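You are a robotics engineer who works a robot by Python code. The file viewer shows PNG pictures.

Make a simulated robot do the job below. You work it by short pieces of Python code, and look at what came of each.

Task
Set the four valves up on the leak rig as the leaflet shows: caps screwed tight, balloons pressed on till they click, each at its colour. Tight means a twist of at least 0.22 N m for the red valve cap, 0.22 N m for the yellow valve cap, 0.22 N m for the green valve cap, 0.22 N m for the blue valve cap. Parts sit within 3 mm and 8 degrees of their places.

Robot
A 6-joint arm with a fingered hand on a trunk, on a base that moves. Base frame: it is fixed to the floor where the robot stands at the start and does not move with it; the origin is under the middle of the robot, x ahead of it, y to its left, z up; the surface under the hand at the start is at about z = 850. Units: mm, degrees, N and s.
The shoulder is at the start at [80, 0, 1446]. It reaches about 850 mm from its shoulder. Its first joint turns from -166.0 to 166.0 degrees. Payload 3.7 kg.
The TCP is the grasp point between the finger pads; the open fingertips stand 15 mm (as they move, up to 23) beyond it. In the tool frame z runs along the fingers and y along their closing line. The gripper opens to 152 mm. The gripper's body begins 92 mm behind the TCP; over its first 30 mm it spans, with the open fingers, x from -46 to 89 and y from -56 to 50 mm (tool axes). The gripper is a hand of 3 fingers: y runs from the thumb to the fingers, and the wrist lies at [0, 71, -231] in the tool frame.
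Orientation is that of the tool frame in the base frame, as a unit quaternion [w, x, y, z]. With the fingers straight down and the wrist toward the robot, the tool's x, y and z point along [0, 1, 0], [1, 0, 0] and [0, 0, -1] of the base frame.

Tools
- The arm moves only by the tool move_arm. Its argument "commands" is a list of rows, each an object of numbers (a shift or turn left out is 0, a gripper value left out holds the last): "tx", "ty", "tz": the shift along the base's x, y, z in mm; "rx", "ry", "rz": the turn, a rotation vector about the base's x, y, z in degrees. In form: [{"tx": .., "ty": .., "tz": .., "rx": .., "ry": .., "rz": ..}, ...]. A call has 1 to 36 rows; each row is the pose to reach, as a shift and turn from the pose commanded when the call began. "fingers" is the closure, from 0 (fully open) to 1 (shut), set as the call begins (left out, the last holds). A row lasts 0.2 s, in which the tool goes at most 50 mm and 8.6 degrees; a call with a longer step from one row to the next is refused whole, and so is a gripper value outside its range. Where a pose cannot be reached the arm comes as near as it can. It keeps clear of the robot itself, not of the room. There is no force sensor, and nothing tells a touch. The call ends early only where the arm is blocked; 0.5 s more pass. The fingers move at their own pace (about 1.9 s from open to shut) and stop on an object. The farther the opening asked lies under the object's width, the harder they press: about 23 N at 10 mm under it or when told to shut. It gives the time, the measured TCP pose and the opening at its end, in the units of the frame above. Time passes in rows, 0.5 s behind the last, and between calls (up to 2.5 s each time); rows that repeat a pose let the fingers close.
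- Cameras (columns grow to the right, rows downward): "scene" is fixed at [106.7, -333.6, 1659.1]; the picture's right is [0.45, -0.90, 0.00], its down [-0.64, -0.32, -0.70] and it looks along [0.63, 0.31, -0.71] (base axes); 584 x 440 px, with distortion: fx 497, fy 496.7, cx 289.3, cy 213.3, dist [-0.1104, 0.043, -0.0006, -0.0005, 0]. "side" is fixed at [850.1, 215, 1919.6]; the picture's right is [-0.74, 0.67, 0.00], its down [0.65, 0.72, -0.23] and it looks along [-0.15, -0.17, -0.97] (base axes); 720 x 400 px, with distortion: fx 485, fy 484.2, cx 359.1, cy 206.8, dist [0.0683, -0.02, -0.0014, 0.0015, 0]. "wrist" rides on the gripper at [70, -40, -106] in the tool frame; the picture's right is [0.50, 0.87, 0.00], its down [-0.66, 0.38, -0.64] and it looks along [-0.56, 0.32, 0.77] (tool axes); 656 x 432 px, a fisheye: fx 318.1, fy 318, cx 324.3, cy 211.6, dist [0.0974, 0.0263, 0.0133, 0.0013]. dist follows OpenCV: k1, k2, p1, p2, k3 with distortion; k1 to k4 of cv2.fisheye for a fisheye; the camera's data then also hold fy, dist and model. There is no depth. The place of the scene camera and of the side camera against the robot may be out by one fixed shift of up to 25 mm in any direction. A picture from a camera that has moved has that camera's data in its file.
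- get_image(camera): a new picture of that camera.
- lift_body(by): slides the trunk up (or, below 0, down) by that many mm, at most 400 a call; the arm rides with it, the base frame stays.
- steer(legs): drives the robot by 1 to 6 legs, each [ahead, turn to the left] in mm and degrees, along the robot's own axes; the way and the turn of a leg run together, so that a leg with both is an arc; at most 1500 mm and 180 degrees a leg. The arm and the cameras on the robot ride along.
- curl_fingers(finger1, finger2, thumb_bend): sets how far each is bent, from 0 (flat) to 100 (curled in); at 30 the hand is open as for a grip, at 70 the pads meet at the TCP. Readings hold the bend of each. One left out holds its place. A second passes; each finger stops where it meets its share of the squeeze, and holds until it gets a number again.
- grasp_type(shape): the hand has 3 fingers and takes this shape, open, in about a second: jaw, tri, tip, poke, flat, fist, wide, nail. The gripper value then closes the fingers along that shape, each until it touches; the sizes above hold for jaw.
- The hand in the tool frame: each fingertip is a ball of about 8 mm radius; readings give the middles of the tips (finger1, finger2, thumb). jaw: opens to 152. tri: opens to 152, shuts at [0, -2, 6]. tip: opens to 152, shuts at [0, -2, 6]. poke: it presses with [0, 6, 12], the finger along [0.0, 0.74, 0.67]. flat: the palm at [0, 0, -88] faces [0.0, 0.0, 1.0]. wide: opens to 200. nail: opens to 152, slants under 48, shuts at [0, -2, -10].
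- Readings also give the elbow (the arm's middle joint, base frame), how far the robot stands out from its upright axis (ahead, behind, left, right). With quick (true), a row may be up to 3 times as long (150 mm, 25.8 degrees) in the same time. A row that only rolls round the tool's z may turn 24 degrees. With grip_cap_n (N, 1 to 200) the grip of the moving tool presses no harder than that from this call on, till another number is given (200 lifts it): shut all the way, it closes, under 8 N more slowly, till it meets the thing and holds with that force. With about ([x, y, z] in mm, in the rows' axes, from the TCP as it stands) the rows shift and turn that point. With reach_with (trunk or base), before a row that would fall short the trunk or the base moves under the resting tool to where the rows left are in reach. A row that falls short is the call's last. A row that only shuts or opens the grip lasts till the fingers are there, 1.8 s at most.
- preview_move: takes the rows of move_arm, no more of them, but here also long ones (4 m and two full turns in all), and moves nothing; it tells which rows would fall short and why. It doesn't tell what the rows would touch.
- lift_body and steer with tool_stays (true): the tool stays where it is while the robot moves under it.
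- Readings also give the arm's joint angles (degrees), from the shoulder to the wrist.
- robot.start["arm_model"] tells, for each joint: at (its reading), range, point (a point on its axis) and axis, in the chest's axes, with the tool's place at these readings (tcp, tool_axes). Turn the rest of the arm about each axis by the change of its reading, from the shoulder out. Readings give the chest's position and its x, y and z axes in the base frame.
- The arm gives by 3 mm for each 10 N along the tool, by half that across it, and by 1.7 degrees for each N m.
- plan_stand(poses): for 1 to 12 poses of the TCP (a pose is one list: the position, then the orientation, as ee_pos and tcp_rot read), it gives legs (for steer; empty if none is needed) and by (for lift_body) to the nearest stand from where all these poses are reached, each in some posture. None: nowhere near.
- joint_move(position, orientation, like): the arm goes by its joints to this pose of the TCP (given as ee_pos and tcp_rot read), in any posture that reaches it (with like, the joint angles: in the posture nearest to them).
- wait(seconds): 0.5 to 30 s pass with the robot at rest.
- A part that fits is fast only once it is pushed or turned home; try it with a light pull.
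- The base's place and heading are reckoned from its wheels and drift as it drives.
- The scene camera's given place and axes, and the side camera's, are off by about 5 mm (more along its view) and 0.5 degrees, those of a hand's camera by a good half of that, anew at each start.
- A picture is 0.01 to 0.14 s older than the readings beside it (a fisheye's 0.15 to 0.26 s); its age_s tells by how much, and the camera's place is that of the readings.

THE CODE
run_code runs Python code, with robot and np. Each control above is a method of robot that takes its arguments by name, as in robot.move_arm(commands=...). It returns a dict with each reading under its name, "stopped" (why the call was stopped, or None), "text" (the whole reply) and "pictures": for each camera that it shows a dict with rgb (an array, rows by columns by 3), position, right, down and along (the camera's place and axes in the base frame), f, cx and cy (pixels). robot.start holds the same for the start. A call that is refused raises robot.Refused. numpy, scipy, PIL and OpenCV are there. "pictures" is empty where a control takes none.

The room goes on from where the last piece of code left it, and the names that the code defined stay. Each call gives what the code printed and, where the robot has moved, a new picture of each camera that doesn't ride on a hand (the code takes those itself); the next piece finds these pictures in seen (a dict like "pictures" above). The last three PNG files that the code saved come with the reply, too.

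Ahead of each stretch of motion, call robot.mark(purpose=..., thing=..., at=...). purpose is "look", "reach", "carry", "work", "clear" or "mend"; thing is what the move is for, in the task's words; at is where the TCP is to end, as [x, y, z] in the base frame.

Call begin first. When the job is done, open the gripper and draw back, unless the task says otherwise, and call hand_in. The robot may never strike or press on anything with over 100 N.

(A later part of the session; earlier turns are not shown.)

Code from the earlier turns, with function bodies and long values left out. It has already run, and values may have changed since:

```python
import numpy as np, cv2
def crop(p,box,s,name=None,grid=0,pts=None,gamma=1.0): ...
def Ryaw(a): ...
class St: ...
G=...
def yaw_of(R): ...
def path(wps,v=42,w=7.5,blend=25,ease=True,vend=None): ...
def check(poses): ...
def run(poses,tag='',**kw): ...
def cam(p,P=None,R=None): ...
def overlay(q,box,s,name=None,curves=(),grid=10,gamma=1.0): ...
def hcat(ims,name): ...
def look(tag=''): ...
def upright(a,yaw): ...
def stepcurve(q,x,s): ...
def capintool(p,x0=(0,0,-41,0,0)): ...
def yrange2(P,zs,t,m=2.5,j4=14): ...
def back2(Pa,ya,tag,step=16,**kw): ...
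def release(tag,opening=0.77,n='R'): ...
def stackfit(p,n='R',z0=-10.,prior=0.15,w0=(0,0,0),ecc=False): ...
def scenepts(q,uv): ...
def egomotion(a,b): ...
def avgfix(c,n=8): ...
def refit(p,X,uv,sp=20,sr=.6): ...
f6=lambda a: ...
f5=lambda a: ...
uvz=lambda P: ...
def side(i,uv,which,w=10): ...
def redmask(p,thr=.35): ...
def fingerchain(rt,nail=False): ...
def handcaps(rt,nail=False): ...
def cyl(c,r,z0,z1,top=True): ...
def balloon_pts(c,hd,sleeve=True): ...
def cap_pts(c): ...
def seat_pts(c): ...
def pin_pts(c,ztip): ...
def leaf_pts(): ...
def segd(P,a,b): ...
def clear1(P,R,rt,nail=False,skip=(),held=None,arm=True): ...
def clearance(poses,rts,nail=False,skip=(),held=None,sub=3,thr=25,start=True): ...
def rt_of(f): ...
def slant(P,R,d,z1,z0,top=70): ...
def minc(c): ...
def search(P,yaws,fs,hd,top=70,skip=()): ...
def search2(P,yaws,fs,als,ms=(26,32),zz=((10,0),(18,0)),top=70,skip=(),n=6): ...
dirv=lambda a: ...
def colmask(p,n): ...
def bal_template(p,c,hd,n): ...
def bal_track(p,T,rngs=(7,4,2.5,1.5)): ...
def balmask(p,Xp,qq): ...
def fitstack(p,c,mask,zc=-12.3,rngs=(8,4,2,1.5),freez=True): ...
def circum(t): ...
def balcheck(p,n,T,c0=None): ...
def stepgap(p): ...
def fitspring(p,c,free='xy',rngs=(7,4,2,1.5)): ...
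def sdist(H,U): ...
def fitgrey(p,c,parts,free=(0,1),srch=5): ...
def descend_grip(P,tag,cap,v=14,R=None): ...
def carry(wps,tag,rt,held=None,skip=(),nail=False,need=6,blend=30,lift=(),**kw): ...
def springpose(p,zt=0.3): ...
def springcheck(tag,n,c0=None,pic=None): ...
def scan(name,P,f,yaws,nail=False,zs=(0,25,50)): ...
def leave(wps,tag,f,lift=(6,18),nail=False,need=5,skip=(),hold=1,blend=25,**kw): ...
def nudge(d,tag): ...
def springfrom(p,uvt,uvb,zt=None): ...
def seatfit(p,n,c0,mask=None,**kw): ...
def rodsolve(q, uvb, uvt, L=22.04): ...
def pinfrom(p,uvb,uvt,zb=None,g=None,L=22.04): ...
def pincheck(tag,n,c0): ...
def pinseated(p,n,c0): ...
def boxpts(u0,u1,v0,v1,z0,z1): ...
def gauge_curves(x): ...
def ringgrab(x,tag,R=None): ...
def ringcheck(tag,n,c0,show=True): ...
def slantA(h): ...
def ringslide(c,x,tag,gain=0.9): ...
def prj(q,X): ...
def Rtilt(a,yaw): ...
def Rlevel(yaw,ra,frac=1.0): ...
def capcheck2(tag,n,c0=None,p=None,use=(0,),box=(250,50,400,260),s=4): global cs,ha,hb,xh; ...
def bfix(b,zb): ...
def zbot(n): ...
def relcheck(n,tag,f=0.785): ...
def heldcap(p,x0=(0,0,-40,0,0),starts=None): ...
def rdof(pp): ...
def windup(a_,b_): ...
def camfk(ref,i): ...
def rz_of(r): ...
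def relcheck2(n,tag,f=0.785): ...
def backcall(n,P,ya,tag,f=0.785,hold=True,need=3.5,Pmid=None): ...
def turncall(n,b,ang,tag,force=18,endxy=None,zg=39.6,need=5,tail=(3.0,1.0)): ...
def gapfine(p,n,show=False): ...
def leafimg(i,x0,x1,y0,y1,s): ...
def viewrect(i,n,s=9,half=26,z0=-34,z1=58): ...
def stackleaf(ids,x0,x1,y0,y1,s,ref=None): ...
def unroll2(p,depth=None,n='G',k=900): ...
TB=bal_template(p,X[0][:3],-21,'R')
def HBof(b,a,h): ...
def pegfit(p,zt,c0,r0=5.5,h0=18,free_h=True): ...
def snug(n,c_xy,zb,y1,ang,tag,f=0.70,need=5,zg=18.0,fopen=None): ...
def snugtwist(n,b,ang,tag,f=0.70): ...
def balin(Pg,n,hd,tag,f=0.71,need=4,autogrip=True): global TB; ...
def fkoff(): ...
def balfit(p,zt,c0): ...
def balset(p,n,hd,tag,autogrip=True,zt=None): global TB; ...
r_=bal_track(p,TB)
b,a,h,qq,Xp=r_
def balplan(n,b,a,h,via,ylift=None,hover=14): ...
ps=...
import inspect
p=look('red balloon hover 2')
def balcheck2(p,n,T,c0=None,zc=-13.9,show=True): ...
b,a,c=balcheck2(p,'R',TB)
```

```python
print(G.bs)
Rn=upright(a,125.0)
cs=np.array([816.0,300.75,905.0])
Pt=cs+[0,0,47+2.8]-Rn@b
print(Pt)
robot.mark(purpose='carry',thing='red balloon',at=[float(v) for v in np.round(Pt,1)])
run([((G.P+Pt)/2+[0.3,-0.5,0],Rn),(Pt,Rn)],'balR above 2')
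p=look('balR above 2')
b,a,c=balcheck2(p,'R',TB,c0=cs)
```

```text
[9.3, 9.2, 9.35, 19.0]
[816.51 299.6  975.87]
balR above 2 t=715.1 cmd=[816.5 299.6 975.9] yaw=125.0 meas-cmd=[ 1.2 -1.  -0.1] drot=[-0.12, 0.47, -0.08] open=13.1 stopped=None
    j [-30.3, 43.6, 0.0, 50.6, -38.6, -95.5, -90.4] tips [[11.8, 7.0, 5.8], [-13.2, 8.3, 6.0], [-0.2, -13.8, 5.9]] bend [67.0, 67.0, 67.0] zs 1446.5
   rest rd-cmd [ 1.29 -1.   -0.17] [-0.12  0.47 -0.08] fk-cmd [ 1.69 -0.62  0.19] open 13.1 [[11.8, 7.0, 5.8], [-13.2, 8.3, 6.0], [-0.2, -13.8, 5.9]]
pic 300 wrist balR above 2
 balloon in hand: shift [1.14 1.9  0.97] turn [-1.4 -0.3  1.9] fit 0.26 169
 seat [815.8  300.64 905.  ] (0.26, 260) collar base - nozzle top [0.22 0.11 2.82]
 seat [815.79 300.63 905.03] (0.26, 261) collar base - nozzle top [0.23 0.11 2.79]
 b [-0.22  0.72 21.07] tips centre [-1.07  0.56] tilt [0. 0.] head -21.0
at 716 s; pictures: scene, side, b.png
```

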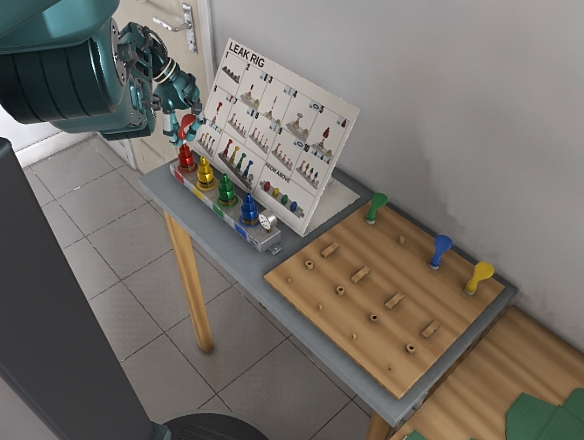

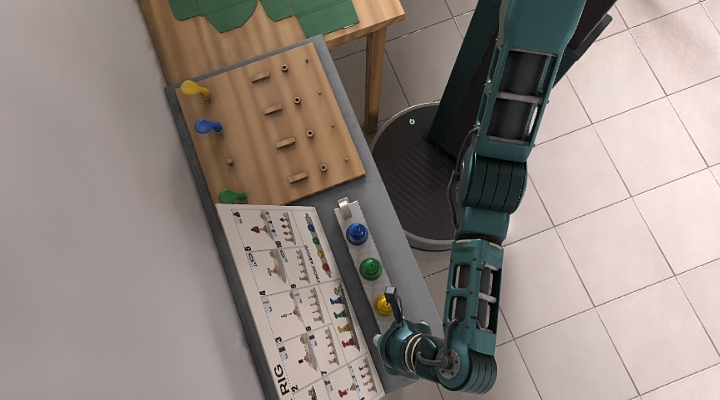

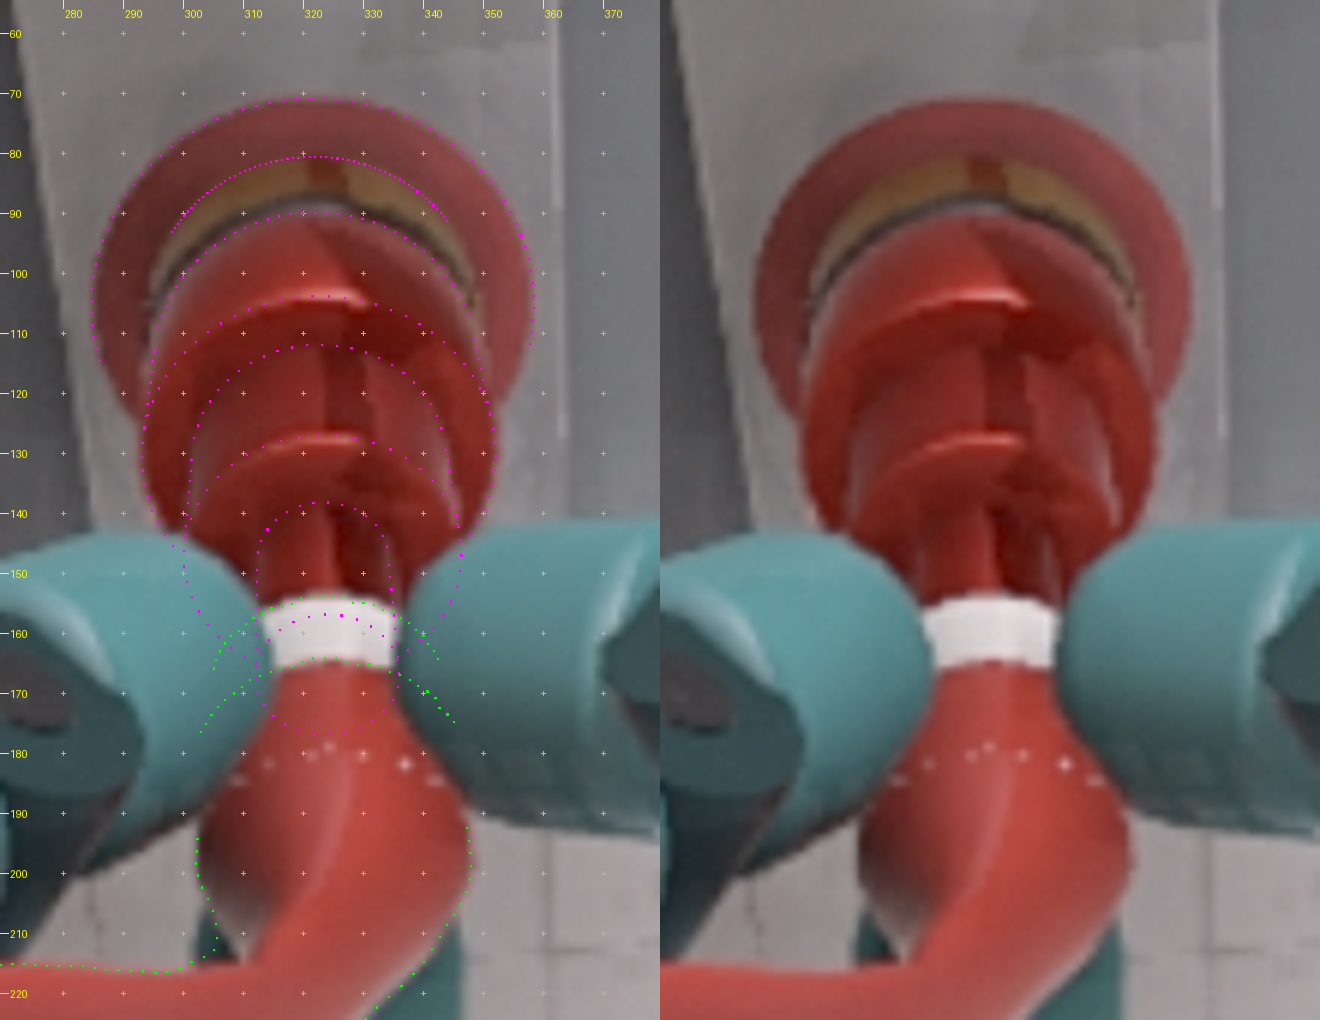

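```python
P0=G.P.copy()-[0.2,0.1,0]; zfl=G.P[2]-2.8-18.8; d0=np.array(G.last['ee_pos'])-G.P
robot.mark(purpose='work',thing='red balloon: press on till it clicks',at=[float(P0[0]),float(P0[1]),float(round(zfl-9,1))])
run([(P0-[0,0,4.5],G.R),(P0-[0,0,9],G.R)],'balR dip 2')
d1=np.array(G.last['ee_pos'])-G.P; print('dz',d1-d0)
if d1[2]-d0[2]<2.0:
    zs_=[P0[2]-14,P0[2]-19,zfl-2,zfl-5.5,zfl-9,zfl-9]
    run([(np.array([P0[0],P0[1],z]),G.R) for z in zs_],'balR press 3')
    p=look('balR press 3'); print('dz',np.array(G.last['ee_pos'])-G.P-d0,stepgap(p))
    b,a,c=balcheck2(p,'R',TB,c0=cs-[0,0,7])
else:
    p=look('balR dip 2'); b,a,c=balcheck2(p,'R',TB,c0=cs)
```

```text
balR dip 2 t=716.5 cmd=[816.3 299.5 966.9] yaw=125.0 meas-cmd=[ 1.7 -0.6 -0.6] drot=[-0.12, 0.47, -0.08] open=12.9 stopped=None
    j [-30.3, 43.7, 0.0, 48.5, -38.5, -93.8, -89.1] tips [[11.8, 7.0, 5.8], [-13.2, 8.3, 6.0], [-0.2, -13.8, 5.9]] bend [67.0, 67.0, 67.0] zs 1446.5
dz [ 0.4  0.4 -0.4]
balR press 3 t=718.2 cmd=[816.3 299.5 945.3] yaw=125.0 meas-cmd=[ 1.3 -1.7  8.4] drot=[0.05, -0.08, -0.2] open=13.6 stopped=None
    j [-30.2, 44.6, 0.0, 43.4, -38.5, -90.3, -86.4] tips [[11.8, 7.0, 5.8], [-13.0, 6.4, 5.0], [-0.2, -13.7, 5.5]] bend [67.0, 67.0, 67.0] zs 1447.2
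   rest rd-cmd [ 1.29 -1.8   8.43] [ 0.05 -0.08 -0.2 ] fk-cmd [ 3.76 -0.26  7.23] open 13.6 [[11.8, 7.0, 5.8], [-13.0, 6.4, 5.0], [-0.2, -13.7, 5.5]]
pic 301 wrist balR press 3
dz [ 0.  -0.8  8.6] (np.float64(151.1), np.float64(157.25), np.float64(6.15))
 balloon in hand: shift [0.72 2.36 2.61] turn [-1.4 -0.2  2. ] fit 0.33 168
 seat [814.69 300.62 898.  ] (0.32, 207) collar base - nozzle top [  0.58   0.28 -19.12]
 seat [814.62 300.41 898.65] (0.34, 207) collar base - nozzle top [  0.65   0.48 -19.77]
 b [ 0.08  1.28 19.42] tips centre [-0.44  0.27] tilt [-0. -0.] head -20.9
at 719 s; pictures: scene, side, b.png
```

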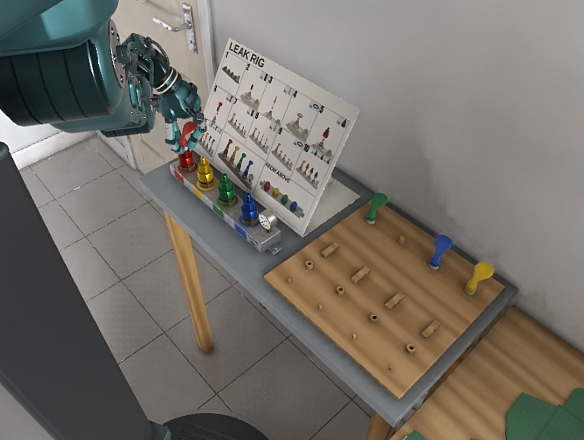

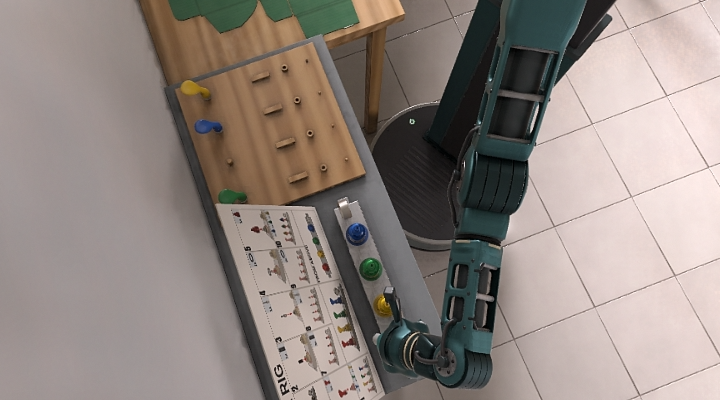

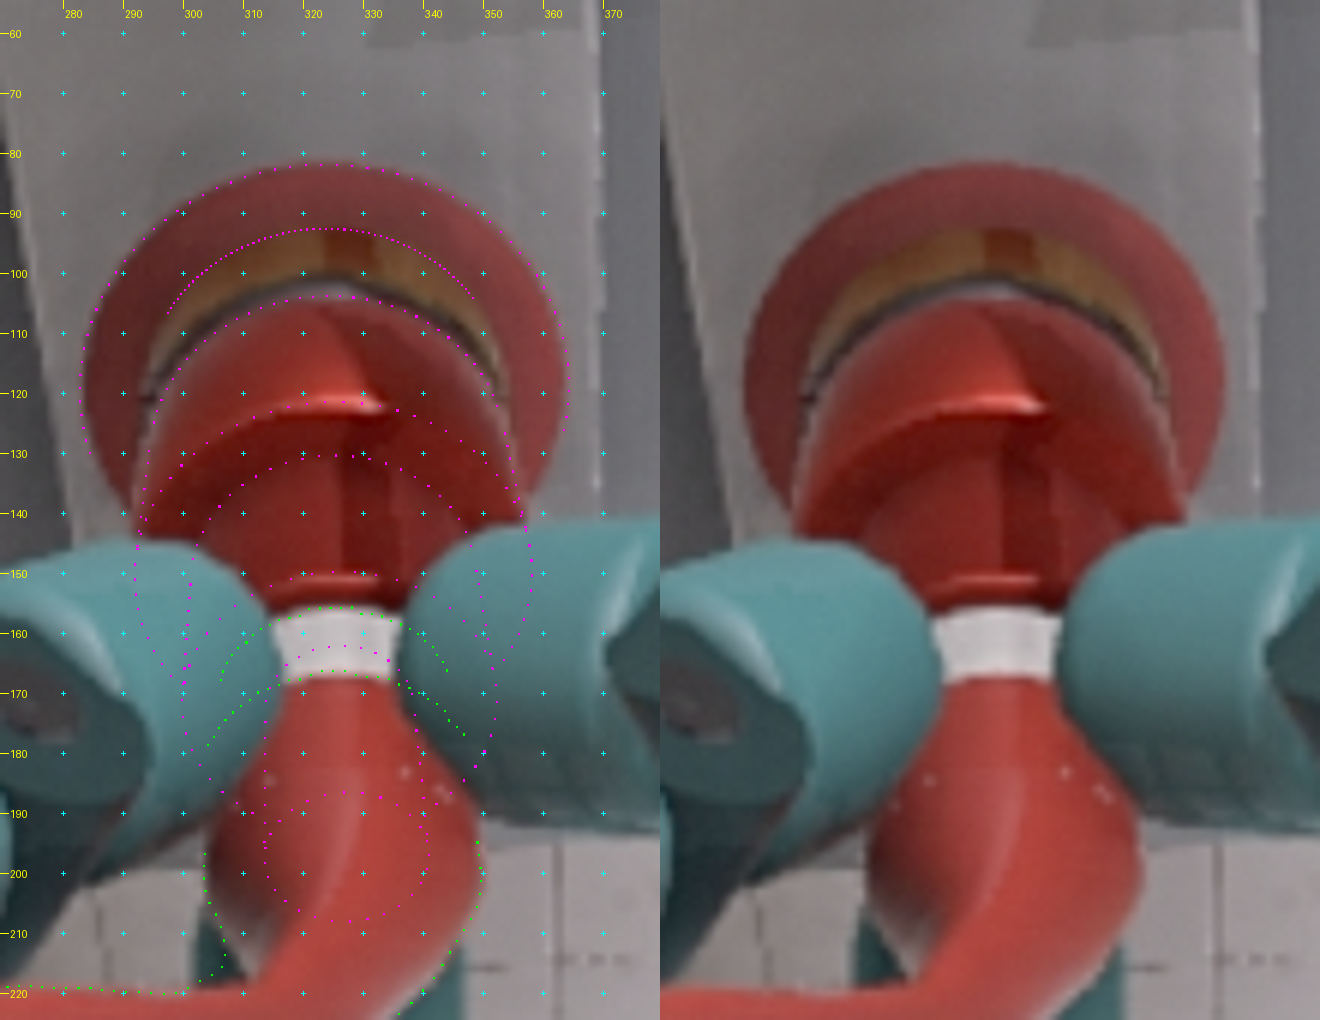

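```python
P0=G.P.copy()
robot.mark(purpose='work',thing='red balloon: light pull to check the click',at=[float(P0[0]),float(P0[1]),956.0])
run([(np.array([P0[0],P0[1],z]),G.R) for z in (950,954,956)],'balR pull 4')
p=look('balR pull 4'); print('dz',np.array(G.last['ee_pos'])-G.P-d0,stepgap(p))
b,a,c=balcheck2(p,'R',TB,c0=cs+[0,0,1])
```

```text
balR pull 4 t=719.8 cmd=[816.3 299.5 956. ] yaw=125.0 meas-cmd=[ 1.3 -1.4 -1.5] drot=[-0.2, 0.32, -0.08] open=13.7 stopped=None
    j [-30.2, 43.9, 0.0, 45.4, -38.4, -91.5, -87.4] tips [[11.8, 7.0, 5.8], [-13.0, 6.4, 5.0], [-0.2, -13.7, 5.5]] bend [67.0, 67.0, 67.0] zs 1445.8
   rest rd-cmd [ 1.39 -1.4  -1.4 ] [-0.09  0.36 -0.19] fk-cmd [ 1.65 -1.3  -1.87] open 13.6 [[11.8, 7.0, 5.8], [-13.0, 6.4, 5.0], [-0.2, -13.7, 5.5]]
pic 302 wrist balR pull 4
dz [ 0.1  -0.4  -1.23] (np.float64(150.5), np.float64(155.6), np.float64(5.1))
 balloon in hand: shift [0.72 2.24 1.53] turn [-1.5 -0.3  1.8] fit 0.27 171
 seat [815.37 301.31 906.  ] (0.3, 199) collar base - nozzle top [ -0.03  -0.52 -17.47]
 seat [815.15 300.84 907.58] (0.35, 196) collar base - nozzle top [  0.18  -0.05 -19.05]
 b [ 0.09  1.13 20.5 ] tips centre [-0.44  0.27] tilt [ 0.1 -0.1] head -21.1
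at 720 s; pictures: scene, side, b.png
```

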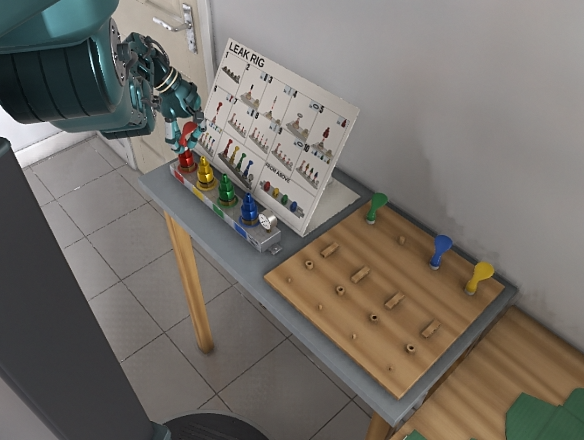

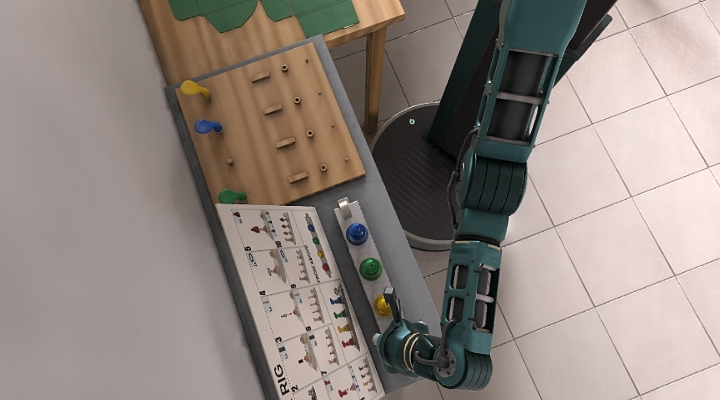

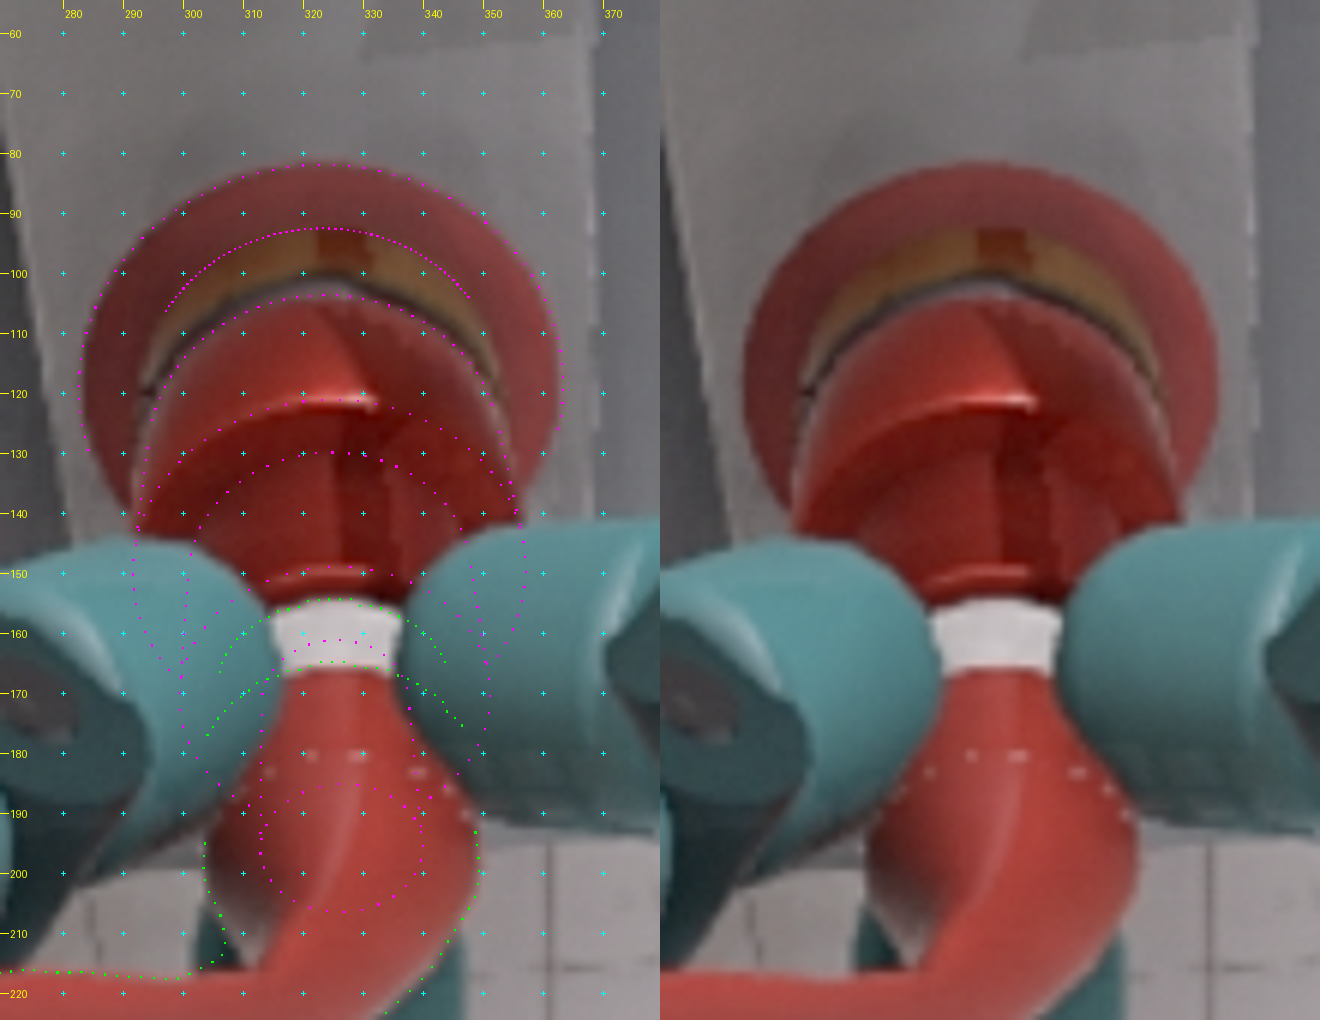

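```python
G.obs['balR']=balloon_pts(np.array([814.9,300.3,931.2]),-21)
print(list(G.obs.keys()))
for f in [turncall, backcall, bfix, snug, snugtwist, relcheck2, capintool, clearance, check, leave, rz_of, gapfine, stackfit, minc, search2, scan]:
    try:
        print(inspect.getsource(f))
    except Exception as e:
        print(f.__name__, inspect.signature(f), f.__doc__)
print(G.turned)
for t in G.log:
    if ' Y' in t[0] or 'capY' in t[0] or t[0].startswith('Y'):
        r=t[3]; print(t[0],np.round(t[1],1),round(yaw_of(t[2])%360,1),np.round(np.array(r['ee_pos'])-t[1],1),r['opening'])
```

```text
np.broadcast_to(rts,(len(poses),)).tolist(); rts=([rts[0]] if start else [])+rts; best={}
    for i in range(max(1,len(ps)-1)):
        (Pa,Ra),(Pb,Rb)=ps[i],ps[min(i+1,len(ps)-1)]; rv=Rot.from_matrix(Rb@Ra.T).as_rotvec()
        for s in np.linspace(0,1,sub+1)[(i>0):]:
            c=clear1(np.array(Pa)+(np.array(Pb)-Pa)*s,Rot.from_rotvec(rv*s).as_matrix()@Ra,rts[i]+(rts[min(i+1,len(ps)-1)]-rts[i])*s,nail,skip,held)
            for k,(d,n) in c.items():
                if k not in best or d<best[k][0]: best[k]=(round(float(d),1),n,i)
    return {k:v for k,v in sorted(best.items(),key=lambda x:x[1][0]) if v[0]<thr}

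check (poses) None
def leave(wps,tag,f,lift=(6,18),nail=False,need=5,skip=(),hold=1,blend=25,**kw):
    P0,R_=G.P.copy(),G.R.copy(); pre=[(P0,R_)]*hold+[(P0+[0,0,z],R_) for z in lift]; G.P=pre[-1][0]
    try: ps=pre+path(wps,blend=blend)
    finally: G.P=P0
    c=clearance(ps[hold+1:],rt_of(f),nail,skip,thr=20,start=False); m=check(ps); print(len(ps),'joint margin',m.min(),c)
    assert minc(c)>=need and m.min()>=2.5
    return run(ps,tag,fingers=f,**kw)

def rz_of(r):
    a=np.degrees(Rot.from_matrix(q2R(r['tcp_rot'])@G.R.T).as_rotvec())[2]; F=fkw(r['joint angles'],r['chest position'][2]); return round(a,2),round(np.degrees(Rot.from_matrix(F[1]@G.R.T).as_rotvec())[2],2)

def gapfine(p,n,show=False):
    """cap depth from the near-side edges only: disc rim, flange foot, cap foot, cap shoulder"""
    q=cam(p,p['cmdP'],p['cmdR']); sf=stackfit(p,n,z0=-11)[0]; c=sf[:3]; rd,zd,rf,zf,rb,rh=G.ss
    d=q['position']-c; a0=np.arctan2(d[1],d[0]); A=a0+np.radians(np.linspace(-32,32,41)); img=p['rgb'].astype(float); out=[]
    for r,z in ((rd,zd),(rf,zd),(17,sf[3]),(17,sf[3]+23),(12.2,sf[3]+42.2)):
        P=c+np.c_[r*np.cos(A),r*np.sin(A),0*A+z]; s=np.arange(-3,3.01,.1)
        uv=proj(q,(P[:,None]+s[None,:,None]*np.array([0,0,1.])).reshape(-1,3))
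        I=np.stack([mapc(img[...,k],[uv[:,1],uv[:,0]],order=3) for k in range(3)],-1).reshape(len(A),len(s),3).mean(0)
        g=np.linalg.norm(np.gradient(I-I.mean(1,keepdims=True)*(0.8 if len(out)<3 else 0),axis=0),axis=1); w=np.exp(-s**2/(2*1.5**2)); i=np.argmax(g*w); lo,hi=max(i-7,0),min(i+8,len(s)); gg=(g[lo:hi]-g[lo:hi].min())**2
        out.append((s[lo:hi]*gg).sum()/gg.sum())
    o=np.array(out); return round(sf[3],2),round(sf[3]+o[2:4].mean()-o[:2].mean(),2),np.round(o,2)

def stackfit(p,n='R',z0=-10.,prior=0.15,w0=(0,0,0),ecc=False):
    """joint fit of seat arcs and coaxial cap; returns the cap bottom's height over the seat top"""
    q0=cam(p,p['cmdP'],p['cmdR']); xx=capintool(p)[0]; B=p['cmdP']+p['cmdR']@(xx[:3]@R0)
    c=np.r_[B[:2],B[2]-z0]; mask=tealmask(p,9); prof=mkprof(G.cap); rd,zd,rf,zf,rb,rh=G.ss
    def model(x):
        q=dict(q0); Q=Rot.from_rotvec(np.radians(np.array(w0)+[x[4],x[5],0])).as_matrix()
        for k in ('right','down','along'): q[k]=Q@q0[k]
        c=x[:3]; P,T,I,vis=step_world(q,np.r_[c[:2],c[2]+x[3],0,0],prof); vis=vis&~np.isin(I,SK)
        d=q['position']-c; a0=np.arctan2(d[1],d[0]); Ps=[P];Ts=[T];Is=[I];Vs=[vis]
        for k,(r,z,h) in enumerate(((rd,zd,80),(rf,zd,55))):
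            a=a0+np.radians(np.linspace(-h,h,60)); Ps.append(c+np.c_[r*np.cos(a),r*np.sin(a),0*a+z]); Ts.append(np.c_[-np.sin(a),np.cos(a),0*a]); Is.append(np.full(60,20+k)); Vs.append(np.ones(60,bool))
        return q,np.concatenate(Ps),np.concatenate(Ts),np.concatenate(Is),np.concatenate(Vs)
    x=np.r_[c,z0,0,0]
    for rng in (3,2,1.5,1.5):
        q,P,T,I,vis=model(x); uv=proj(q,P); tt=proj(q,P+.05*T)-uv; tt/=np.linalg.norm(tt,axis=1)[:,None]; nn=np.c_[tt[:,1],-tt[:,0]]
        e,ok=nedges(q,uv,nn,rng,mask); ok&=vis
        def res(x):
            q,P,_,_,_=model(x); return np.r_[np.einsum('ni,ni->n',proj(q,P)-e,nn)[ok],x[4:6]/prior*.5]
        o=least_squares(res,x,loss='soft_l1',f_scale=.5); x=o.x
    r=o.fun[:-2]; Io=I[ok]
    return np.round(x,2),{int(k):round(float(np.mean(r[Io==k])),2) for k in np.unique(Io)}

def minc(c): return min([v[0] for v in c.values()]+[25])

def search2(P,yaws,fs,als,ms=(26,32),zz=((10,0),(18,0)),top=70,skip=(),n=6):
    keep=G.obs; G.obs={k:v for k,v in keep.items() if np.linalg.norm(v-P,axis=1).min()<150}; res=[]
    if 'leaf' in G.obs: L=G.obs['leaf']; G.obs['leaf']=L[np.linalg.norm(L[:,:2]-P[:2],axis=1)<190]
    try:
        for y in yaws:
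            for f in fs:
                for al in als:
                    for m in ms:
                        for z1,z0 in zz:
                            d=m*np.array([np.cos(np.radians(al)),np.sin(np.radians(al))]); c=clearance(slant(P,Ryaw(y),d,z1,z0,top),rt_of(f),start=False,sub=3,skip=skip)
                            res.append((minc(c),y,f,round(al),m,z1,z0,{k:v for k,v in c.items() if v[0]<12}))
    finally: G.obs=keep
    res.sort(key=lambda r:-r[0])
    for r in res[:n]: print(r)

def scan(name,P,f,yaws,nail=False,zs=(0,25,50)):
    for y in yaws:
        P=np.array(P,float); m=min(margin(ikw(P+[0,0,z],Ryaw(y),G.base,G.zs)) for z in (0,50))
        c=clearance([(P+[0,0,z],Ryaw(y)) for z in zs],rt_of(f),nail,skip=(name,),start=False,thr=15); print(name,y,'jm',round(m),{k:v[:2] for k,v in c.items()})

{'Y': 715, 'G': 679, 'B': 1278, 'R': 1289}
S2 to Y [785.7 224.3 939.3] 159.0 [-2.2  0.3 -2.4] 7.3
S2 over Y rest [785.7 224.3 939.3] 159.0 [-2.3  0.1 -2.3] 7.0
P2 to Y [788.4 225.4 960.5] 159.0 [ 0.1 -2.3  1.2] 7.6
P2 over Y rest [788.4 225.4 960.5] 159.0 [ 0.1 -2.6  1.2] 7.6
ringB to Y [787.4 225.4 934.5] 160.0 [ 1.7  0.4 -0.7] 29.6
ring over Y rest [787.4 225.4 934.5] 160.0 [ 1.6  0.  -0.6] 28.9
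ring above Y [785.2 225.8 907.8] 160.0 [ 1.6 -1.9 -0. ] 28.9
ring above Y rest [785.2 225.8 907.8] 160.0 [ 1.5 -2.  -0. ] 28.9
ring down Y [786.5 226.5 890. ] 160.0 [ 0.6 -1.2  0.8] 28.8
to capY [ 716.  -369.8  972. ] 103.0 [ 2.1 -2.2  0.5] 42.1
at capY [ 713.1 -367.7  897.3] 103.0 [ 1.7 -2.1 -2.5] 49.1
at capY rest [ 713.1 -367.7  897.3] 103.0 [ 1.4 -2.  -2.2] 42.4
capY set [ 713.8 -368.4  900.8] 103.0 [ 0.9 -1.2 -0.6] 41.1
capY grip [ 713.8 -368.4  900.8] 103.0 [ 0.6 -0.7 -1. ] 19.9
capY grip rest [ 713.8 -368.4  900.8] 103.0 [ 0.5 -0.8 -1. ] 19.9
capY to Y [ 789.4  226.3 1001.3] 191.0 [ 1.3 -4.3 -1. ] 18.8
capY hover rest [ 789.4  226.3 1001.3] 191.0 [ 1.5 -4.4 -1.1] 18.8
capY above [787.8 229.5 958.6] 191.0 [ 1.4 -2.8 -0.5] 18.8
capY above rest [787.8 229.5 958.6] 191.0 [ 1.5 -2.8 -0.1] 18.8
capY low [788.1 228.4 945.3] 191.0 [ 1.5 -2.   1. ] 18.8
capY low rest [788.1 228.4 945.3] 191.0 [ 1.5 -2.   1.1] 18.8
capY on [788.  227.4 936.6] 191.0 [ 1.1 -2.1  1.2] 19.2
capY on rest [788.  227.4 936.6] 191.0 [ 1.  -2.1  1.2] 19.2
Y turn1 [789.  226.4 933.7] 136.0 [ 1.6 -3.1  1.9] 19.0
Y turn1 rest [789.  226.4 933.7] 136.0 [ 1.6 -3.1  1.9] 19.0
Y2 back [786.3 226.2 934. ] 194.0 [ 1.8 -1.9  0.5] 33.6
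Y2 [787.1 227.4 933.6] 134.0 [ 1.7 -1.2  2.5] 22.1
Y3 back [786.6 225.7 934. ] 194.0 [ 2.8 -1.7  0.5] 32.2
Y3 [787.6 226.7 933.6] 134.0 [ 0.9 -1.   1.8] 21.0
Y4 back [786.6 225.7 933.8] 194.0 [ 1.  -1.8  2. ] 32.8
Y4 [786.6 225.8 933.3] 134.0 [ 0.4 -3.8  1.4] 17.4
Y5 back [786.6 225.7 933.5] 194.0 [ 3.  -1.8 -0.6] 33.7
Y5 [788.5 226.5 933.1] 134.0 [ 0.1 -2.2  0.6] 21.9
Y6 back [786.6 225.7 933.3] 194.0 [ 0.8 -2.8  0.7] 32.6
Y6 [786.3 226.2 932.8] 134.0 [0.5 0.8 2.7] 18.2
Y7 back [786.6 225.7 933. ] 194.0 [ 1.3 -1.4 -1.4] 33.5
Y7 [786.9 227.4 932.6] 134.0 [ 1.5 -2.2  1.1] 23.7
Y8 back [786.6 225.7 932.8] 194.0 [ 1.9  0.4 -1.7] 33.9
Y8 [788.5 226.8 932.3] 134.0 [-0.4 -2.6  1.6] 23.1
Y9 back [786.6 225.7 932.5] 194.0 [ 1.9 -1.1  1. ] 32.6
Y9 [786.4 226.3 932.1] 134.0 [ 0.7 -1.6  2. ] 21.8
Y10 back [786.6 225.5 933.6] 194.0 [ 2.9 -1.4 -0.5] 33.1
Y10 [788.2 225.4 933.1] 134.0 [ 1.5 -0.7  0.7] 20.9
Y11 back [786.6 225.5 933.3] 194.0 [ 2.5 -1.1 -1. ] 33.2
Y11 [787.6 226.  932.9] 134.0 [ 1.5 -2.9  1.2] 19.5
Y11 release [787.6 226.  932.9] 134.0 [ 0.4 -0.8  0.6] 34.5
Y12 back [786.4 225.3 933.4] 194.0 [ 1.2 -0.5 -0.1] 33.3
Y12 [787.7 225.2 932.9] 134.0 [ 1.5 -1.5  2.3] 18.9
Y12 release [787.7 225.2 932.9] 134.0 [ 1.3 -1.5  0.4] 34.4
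at 720 s; pictures: none, as the robot has not moved
```

```python
for t in G.log[-95:]:
    r=t[3]; print(t[0],np.round(t[1],1),round(yaw_of(t[2])%360,1),np.round(np.array(r['ee_pos'])-t[1],1),r['opening'])
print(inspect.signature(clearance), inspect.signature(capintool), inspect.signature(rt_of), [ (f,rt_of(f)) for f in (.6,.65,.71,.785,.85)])
```

```text
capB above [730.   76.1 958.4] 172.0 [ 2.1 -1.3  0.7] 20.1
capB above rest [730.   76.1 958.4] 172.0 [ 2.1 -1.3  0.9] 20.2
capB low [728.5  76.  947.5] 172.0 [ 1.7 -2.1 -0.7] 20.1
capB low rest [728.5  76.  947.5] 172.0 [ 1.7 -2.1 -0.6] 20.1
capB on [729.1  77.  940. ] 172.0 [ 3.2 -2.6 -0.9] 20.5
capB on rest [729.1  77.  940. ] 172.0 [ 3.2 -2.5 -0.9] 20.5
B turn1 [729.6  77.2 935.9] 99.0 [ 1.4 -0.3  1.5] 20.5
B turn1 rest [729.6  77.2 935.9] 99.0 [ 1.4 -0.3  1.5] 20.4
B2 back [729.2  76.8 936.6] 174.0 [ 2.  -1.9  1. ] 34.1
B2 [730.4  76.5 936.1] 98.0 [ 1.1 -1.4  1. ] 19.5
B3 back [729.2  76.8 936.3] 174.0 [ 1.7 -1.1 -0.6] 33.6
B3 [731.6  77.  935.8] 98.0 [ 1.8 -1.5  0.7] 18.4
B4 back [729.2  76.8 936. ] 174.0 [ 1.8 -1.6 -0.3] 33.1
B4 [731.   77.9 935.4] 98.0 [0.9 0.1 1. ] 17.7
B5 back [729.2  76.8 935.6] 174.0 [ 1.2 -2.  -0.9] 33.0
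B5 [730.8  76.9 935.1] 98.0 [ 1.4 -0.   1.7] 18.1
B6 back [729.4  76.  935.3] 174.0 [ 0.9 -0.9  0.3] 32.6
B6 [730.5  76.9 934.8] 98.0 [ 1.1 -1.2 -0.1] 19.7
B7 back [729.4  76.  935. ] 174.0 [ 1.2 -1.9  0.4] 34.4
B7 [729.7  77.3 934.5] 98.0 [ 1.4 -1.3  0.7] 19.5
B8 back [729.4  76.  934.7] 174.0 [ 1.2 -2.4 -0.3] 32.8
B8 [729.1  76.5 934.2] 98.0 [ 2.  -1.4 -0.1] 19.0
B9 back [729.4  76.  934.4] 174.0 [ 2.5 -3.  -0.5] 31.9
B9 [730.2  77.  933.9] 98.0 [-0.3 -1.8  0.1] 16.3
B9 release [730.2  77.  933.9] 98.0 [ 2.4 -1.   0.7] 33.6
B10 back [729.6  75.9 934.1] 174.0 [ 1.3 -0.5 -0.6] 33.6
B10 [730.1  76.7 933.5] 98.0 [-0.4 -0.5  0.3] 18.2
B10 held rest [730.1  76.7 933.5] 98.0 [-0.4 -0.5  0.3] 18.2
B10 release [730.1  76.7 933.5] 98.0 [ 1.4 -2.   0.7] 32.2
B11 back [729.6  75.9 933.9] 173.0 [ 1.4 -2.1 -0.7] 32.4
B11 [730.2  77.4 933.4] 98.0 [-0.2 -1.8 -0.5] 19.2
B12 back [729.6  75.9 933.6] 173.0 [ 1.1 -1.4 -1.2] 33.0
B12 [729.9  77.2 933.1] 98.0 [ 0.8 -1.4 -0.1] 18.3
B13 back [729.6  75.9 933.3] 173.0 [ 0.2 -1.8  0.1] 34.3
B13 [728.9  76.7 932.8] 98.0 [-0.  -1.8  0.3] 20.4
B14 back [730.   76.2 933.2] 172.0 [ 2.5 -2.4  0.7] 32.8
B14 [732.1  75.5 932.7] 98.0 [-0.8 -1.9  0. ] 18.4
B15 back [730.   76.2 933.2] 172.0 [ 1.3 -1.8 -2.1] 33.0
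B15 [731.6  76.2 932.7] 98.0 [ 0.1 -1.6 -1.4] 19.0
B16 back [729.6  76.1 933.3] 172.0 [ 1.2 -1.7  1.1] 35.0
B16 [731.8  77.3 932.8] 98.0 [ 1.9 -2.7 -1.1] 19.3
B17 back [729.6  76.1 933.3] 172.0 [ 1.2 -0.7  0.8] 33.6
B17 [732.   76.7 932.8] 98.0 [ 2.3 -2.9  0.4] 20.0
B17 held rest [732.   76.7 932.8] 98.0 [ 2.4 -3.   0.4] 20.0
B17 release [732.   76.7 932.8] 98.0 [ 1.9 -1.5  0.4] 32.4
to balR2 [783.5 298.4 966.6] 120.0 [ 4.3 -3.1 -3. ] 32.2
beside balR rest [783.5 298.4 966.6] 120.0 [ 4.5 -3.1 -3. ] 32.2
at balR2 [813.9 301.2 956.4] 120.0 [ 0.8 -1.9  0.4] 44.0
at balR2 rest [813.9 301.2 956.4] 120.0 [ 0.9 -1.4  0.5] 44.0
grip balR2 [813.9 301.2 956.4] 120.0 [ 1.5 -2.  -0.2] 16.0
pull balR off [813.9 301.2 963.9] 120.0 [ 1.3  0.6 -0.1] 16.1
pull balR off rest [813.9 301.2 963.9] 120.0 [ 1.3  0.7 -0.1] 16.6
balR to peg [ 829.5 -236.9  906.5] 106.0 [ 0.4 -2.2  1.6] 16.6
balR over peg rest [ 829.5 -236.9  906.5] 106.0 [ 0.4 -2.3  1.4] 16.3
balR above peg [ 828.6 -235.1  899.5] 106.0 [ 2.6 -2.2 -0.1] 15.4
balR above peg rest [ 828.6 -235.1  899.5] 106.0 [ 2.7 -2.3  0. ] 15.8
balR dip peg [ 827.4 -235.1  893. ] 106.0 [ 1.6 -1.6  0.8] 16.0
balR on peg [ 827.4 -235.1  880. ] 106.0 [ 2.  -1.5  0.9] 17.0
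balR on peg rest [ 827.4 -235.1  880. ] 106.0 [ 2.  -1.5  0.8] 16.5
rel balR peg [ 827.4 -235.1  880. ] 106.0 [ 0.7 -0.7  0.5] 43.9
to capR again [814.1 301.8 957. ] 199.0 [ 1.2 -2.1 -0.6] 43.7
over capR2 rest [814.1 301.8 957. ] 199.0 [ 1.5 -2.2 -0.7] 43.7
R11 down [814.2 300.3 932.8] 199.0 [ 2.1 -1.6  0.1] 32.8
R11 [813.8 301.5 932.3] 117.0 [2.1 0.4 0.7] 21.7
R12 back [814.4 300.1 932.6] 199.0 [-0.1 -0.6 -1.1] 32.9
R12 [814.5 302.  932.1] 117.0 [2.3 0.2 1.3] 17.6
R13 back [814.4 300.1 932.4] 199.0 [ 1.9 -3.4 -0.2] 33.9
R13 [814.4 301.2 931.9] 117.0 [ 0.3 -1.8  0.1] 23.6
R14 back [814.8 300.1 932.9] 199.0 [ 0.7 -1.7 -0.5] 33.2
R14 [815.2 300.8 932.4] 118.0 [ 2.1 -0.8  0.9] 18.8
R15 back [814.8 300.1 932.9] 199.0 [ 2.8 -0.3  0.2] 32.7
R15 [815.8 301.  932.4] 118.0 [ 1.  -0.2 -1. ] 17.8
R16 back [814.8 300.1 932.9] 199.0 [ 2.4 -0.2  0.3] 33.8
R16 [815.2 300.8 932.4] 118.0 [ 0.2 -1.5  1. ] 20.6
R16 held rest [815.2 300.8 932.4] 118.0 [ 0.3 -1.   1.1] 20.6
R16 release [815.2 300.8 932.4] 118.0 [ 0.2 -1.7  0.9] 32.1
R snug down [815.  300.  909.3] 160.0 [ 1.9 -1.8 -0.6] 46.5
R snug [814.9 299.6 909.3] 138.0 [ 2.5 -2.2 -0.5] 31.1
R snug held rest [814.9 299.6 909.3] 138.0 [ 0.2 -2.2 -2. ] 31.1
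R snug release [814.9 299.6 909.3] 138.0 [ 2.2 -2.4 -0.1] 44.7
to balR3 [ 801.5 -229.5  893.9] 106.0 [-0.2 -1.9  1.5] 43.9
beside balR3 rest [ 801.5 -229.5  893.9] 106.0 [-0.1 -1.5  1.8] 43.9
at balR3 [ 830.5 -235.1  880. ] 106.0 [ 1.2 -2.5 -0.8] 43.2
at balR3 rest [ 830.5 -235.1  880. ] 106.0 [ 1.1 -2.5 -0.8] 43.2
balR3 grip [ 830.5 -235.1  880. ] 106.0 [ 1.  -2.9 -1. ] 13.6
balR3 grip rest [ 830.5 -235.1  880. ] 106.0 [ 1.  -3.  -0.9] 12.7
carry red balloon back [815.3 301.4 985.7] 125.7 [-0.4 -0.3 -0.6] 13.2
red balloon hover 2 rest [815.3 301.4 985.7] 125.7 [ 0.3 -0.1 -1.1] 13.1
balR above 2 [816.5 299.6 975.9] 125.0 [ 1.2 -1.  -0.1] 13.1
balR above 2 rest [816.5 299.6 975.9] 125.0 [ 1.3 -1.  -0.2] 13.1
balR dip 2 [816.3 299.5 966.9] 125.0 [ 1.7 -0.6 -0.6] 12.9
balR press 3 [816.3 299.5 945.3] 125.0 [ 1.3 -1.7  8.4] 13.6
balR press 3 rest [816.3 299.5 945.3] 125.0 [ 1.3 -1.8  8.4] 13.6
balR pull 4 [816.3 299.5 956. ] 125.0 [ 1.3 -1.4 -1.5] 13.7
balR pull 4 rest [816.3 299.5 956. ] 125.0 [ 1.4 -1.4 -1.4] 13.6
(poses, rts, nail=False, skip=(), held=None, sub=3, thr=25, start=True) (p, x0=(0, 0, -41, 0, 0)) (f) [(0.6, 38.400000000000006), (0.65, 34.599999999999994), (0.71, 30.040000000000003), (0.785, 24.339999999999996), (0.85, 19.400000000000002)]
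at 720 s; pictures: none, as the robot has not moved
```

```python
P0=G.P.copy(); R_=G.R.copy(); res=[]
import itertools
for al,m,dz,y2,W2 in itertools.product((165,180,195),(32,45),(6,14),(150,170),((770,262,978),(762,250,975),(775,250,985))):
    W1=P0+m*dirv(al)+[0,0,dz]
    ps=[(P0-[0,0,2],R_)]*1
    G.P=ps[0][0]
    ps=ps+path([(W1,Ryaw(128)),(np.array(W2,float),Ryaw(y2)),(np.array([786.5,225.4,968.]),Ryaw(192)),(np.array([786.5,225.4,957.]),Ryaw(194))],blend=16)
    G.P=P0
    c_=clearance(ps,rt_of(.71),False,(),thr=16,start=False,sub=2); res.append((minc(c_),al,m,dz,y2,W2,len(ps),round(check(ps).min(),1),c_))
res.sort(key=lambda r:-r[0])
for r in res[:8]: print(r)
```

```text
(4.7, 195, 32, 14, 150, (770, 262, 978), 13, np.float64(5.0), {'balR': (4.7, 'f23', 0), 'capR': (8.8, 'f23', 0), 'capY': (14.4, 'th3', 7)})
(4.7, 195, 32, 14, 150, (762, 250, 975), 13, np.float64(5.0), {'balR': (4.7, 'f23', 0), 'capY': (6.5, 'th3', 4), 'capR': (8.8, 'f23', 0)})
(4.7, 195, 32, 14, 170, (770, 262, 978), 13, np.float64(5.0), {'balR': (4.7, 'f23', 0), 'capR': (8.8, 'f23', 0), 'capY': (13.9, 'f13', 9)})
(4.7, 195, 32, 14, 170, (762, 250, 975), 13, np.float64(5.0), {'balR': (4.7, 'f23', 0), 'capR': (8.8, 'f23', 0), 'capY': (10.6, 'th3', 8)})
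(4.7, 195, 32, 14, 170, (775, 250, 985), 13, np.float64(5.0), {'balR': (4.7, 'f23', 0), 'capR': (8.8, 'f23', 0), 'capY': (14.6, 'th3', 11)})
(4.6, 180, 45, 6, 150, (770, 262, 978), 13, np.float64(5.0), {'balR': (4.6, 'th2', 0), 'capR': (10.0, 'th3', 0), 'capY': (14.3, 'th3', 6)})
(4.6, 180, 45, 6, 150, (762, 250, 975), 13, np.float64(5.0), {'balR': (4.6, 'th2', 0), 'capY': (5.9, 'th3', 4), 'capR': (10.0, 'th3', 0)})
(4.6, 180, 45, 6, 150, (775, 250, 985), 13, np.float64(5.0), {'balR': (4.6, 'th2', 0), 'capR': (10.0, 'th3', 0), 'capY': (14.6, 'th3', 11)})
at 720 s; pictures: none, as the robot has not moved
```

```python
W1=P0+42*dirv(185)+[0,0,9]
ps=[(P0,R_)]+path([(W1,Ryaw(128)),(np.array((771,258,980.)),Ryaw(160)),(np.array([786.5,225.4,968.]),Ryaw(191)),(np.array([786.5,225.4,957.]),Ryaw(194))],blend=16)
for i in range(len(ps)-1):
    print(i,np.round(ps[i+1][0],1),round(yaw_of(ps[i+1][1])%360),clearance(ps[i:i+2],rt_of(.71),False,(),thr=16,start=False,sub=4))
c_=clearance(ps,rt_of(.71),False,(),thr=16,start=False,sub=4); assert minc(c_)>=3.5 and check(ps).min()>=3
robot.mark(purpose='reach',thing='yellow valve cap',at=[786.5,225.4,957.])
run(ps,'leave balR, to capY',fingers=.71)
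p=look('over capY2'); xx,b,a,q,e=capintool(p,x0=(0,0,-66,0,0)); print(b,e,'cap at',G.P+G.R@b); print(stackfit(p,'Y',z0=-11.7))
hcat([overlay(q,(180,30,480,330),3,None,[stepcurve(q,xx,G.cap)],gamma=.7)],'a.png')
```

```text
0 [797.5 297.8 960.1] 126 {'balR': (4.6, 'th2', 0), 'capR': (10.8, 'f23', 0)}
1 [776.1 290.3 966.8] 131 {'balR': (5.1, 'th2', 0), 'capR': (11.0, 'f23', 0)}
2 [773.5 283.9 969.7] 138 {}
3 [772.6 275.8 972.9] 145 {}
4 [772.1 267.7 975.8] 152 {}
5 [772.7 259.7 977.2] 159 {}
6 [774.5 252.1 976.9] 166 {}
7 [777.3 244.8 975.1] 173 {}
8 [780.7 237.5 972.5] 179 {'capY': (15.5, 'f13', 0)}
9 [784.2 230.2 969.8] 186 {'capY': (15.1, 'f13', 0)}
10 [786.3 225.7 965.6] 192 {'capY': (15.5, 'th3', 0)}
11 [786.5 225.4 957. ] 194 {'capY': (14.5, 'th3', 0)}
leave balR, to capY t=724.4 cmd=[786.5 225.4 957. ] yaw=-166.0 meas-cmd=[1.1 0.  0.5] drot=[-0.25, 0.05, -0.19] open=44.7 stopped=None
    j [-19.4, 17.4, 0.0, 92.5, -9.0, -71.1, -167.1] tips [[26.3, 14.8, 5.6], [-25.5, 14.9, 6.3], [0.6, -30.2, 5.8]] bend [58.0, 59.0, 58.0] zs 1447.1
   rest rd-cmd [ 1.5 -0.1  0.5] [-0.25  0.05 -0.19] fk-cmd [ 1.26 -0.76  0.38] open 44.7 [[26.3, 14.8, 5.6], [-25.5, 14.9, 6.3], [0.6, -30.2, 5.8]]
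pic 303 wrist over capY2
[ 0.91 -1.07 62.49] (0.41, 203) cap at [787.76 224.77 894.51]
(array([785.76, 229.39, 907.42,  -5.82,  -0.03,  -0.85]), {0: -0.24, 1: 0.05, 2: 0.05, 3: 0.42, 4: 0.07, 5: -0.34, 6: 0.03, 8: 0.39, 10: -0.54, 20: -0.06, 21: 0.07})
at 725 s; pictures: scene, side, a.png
```

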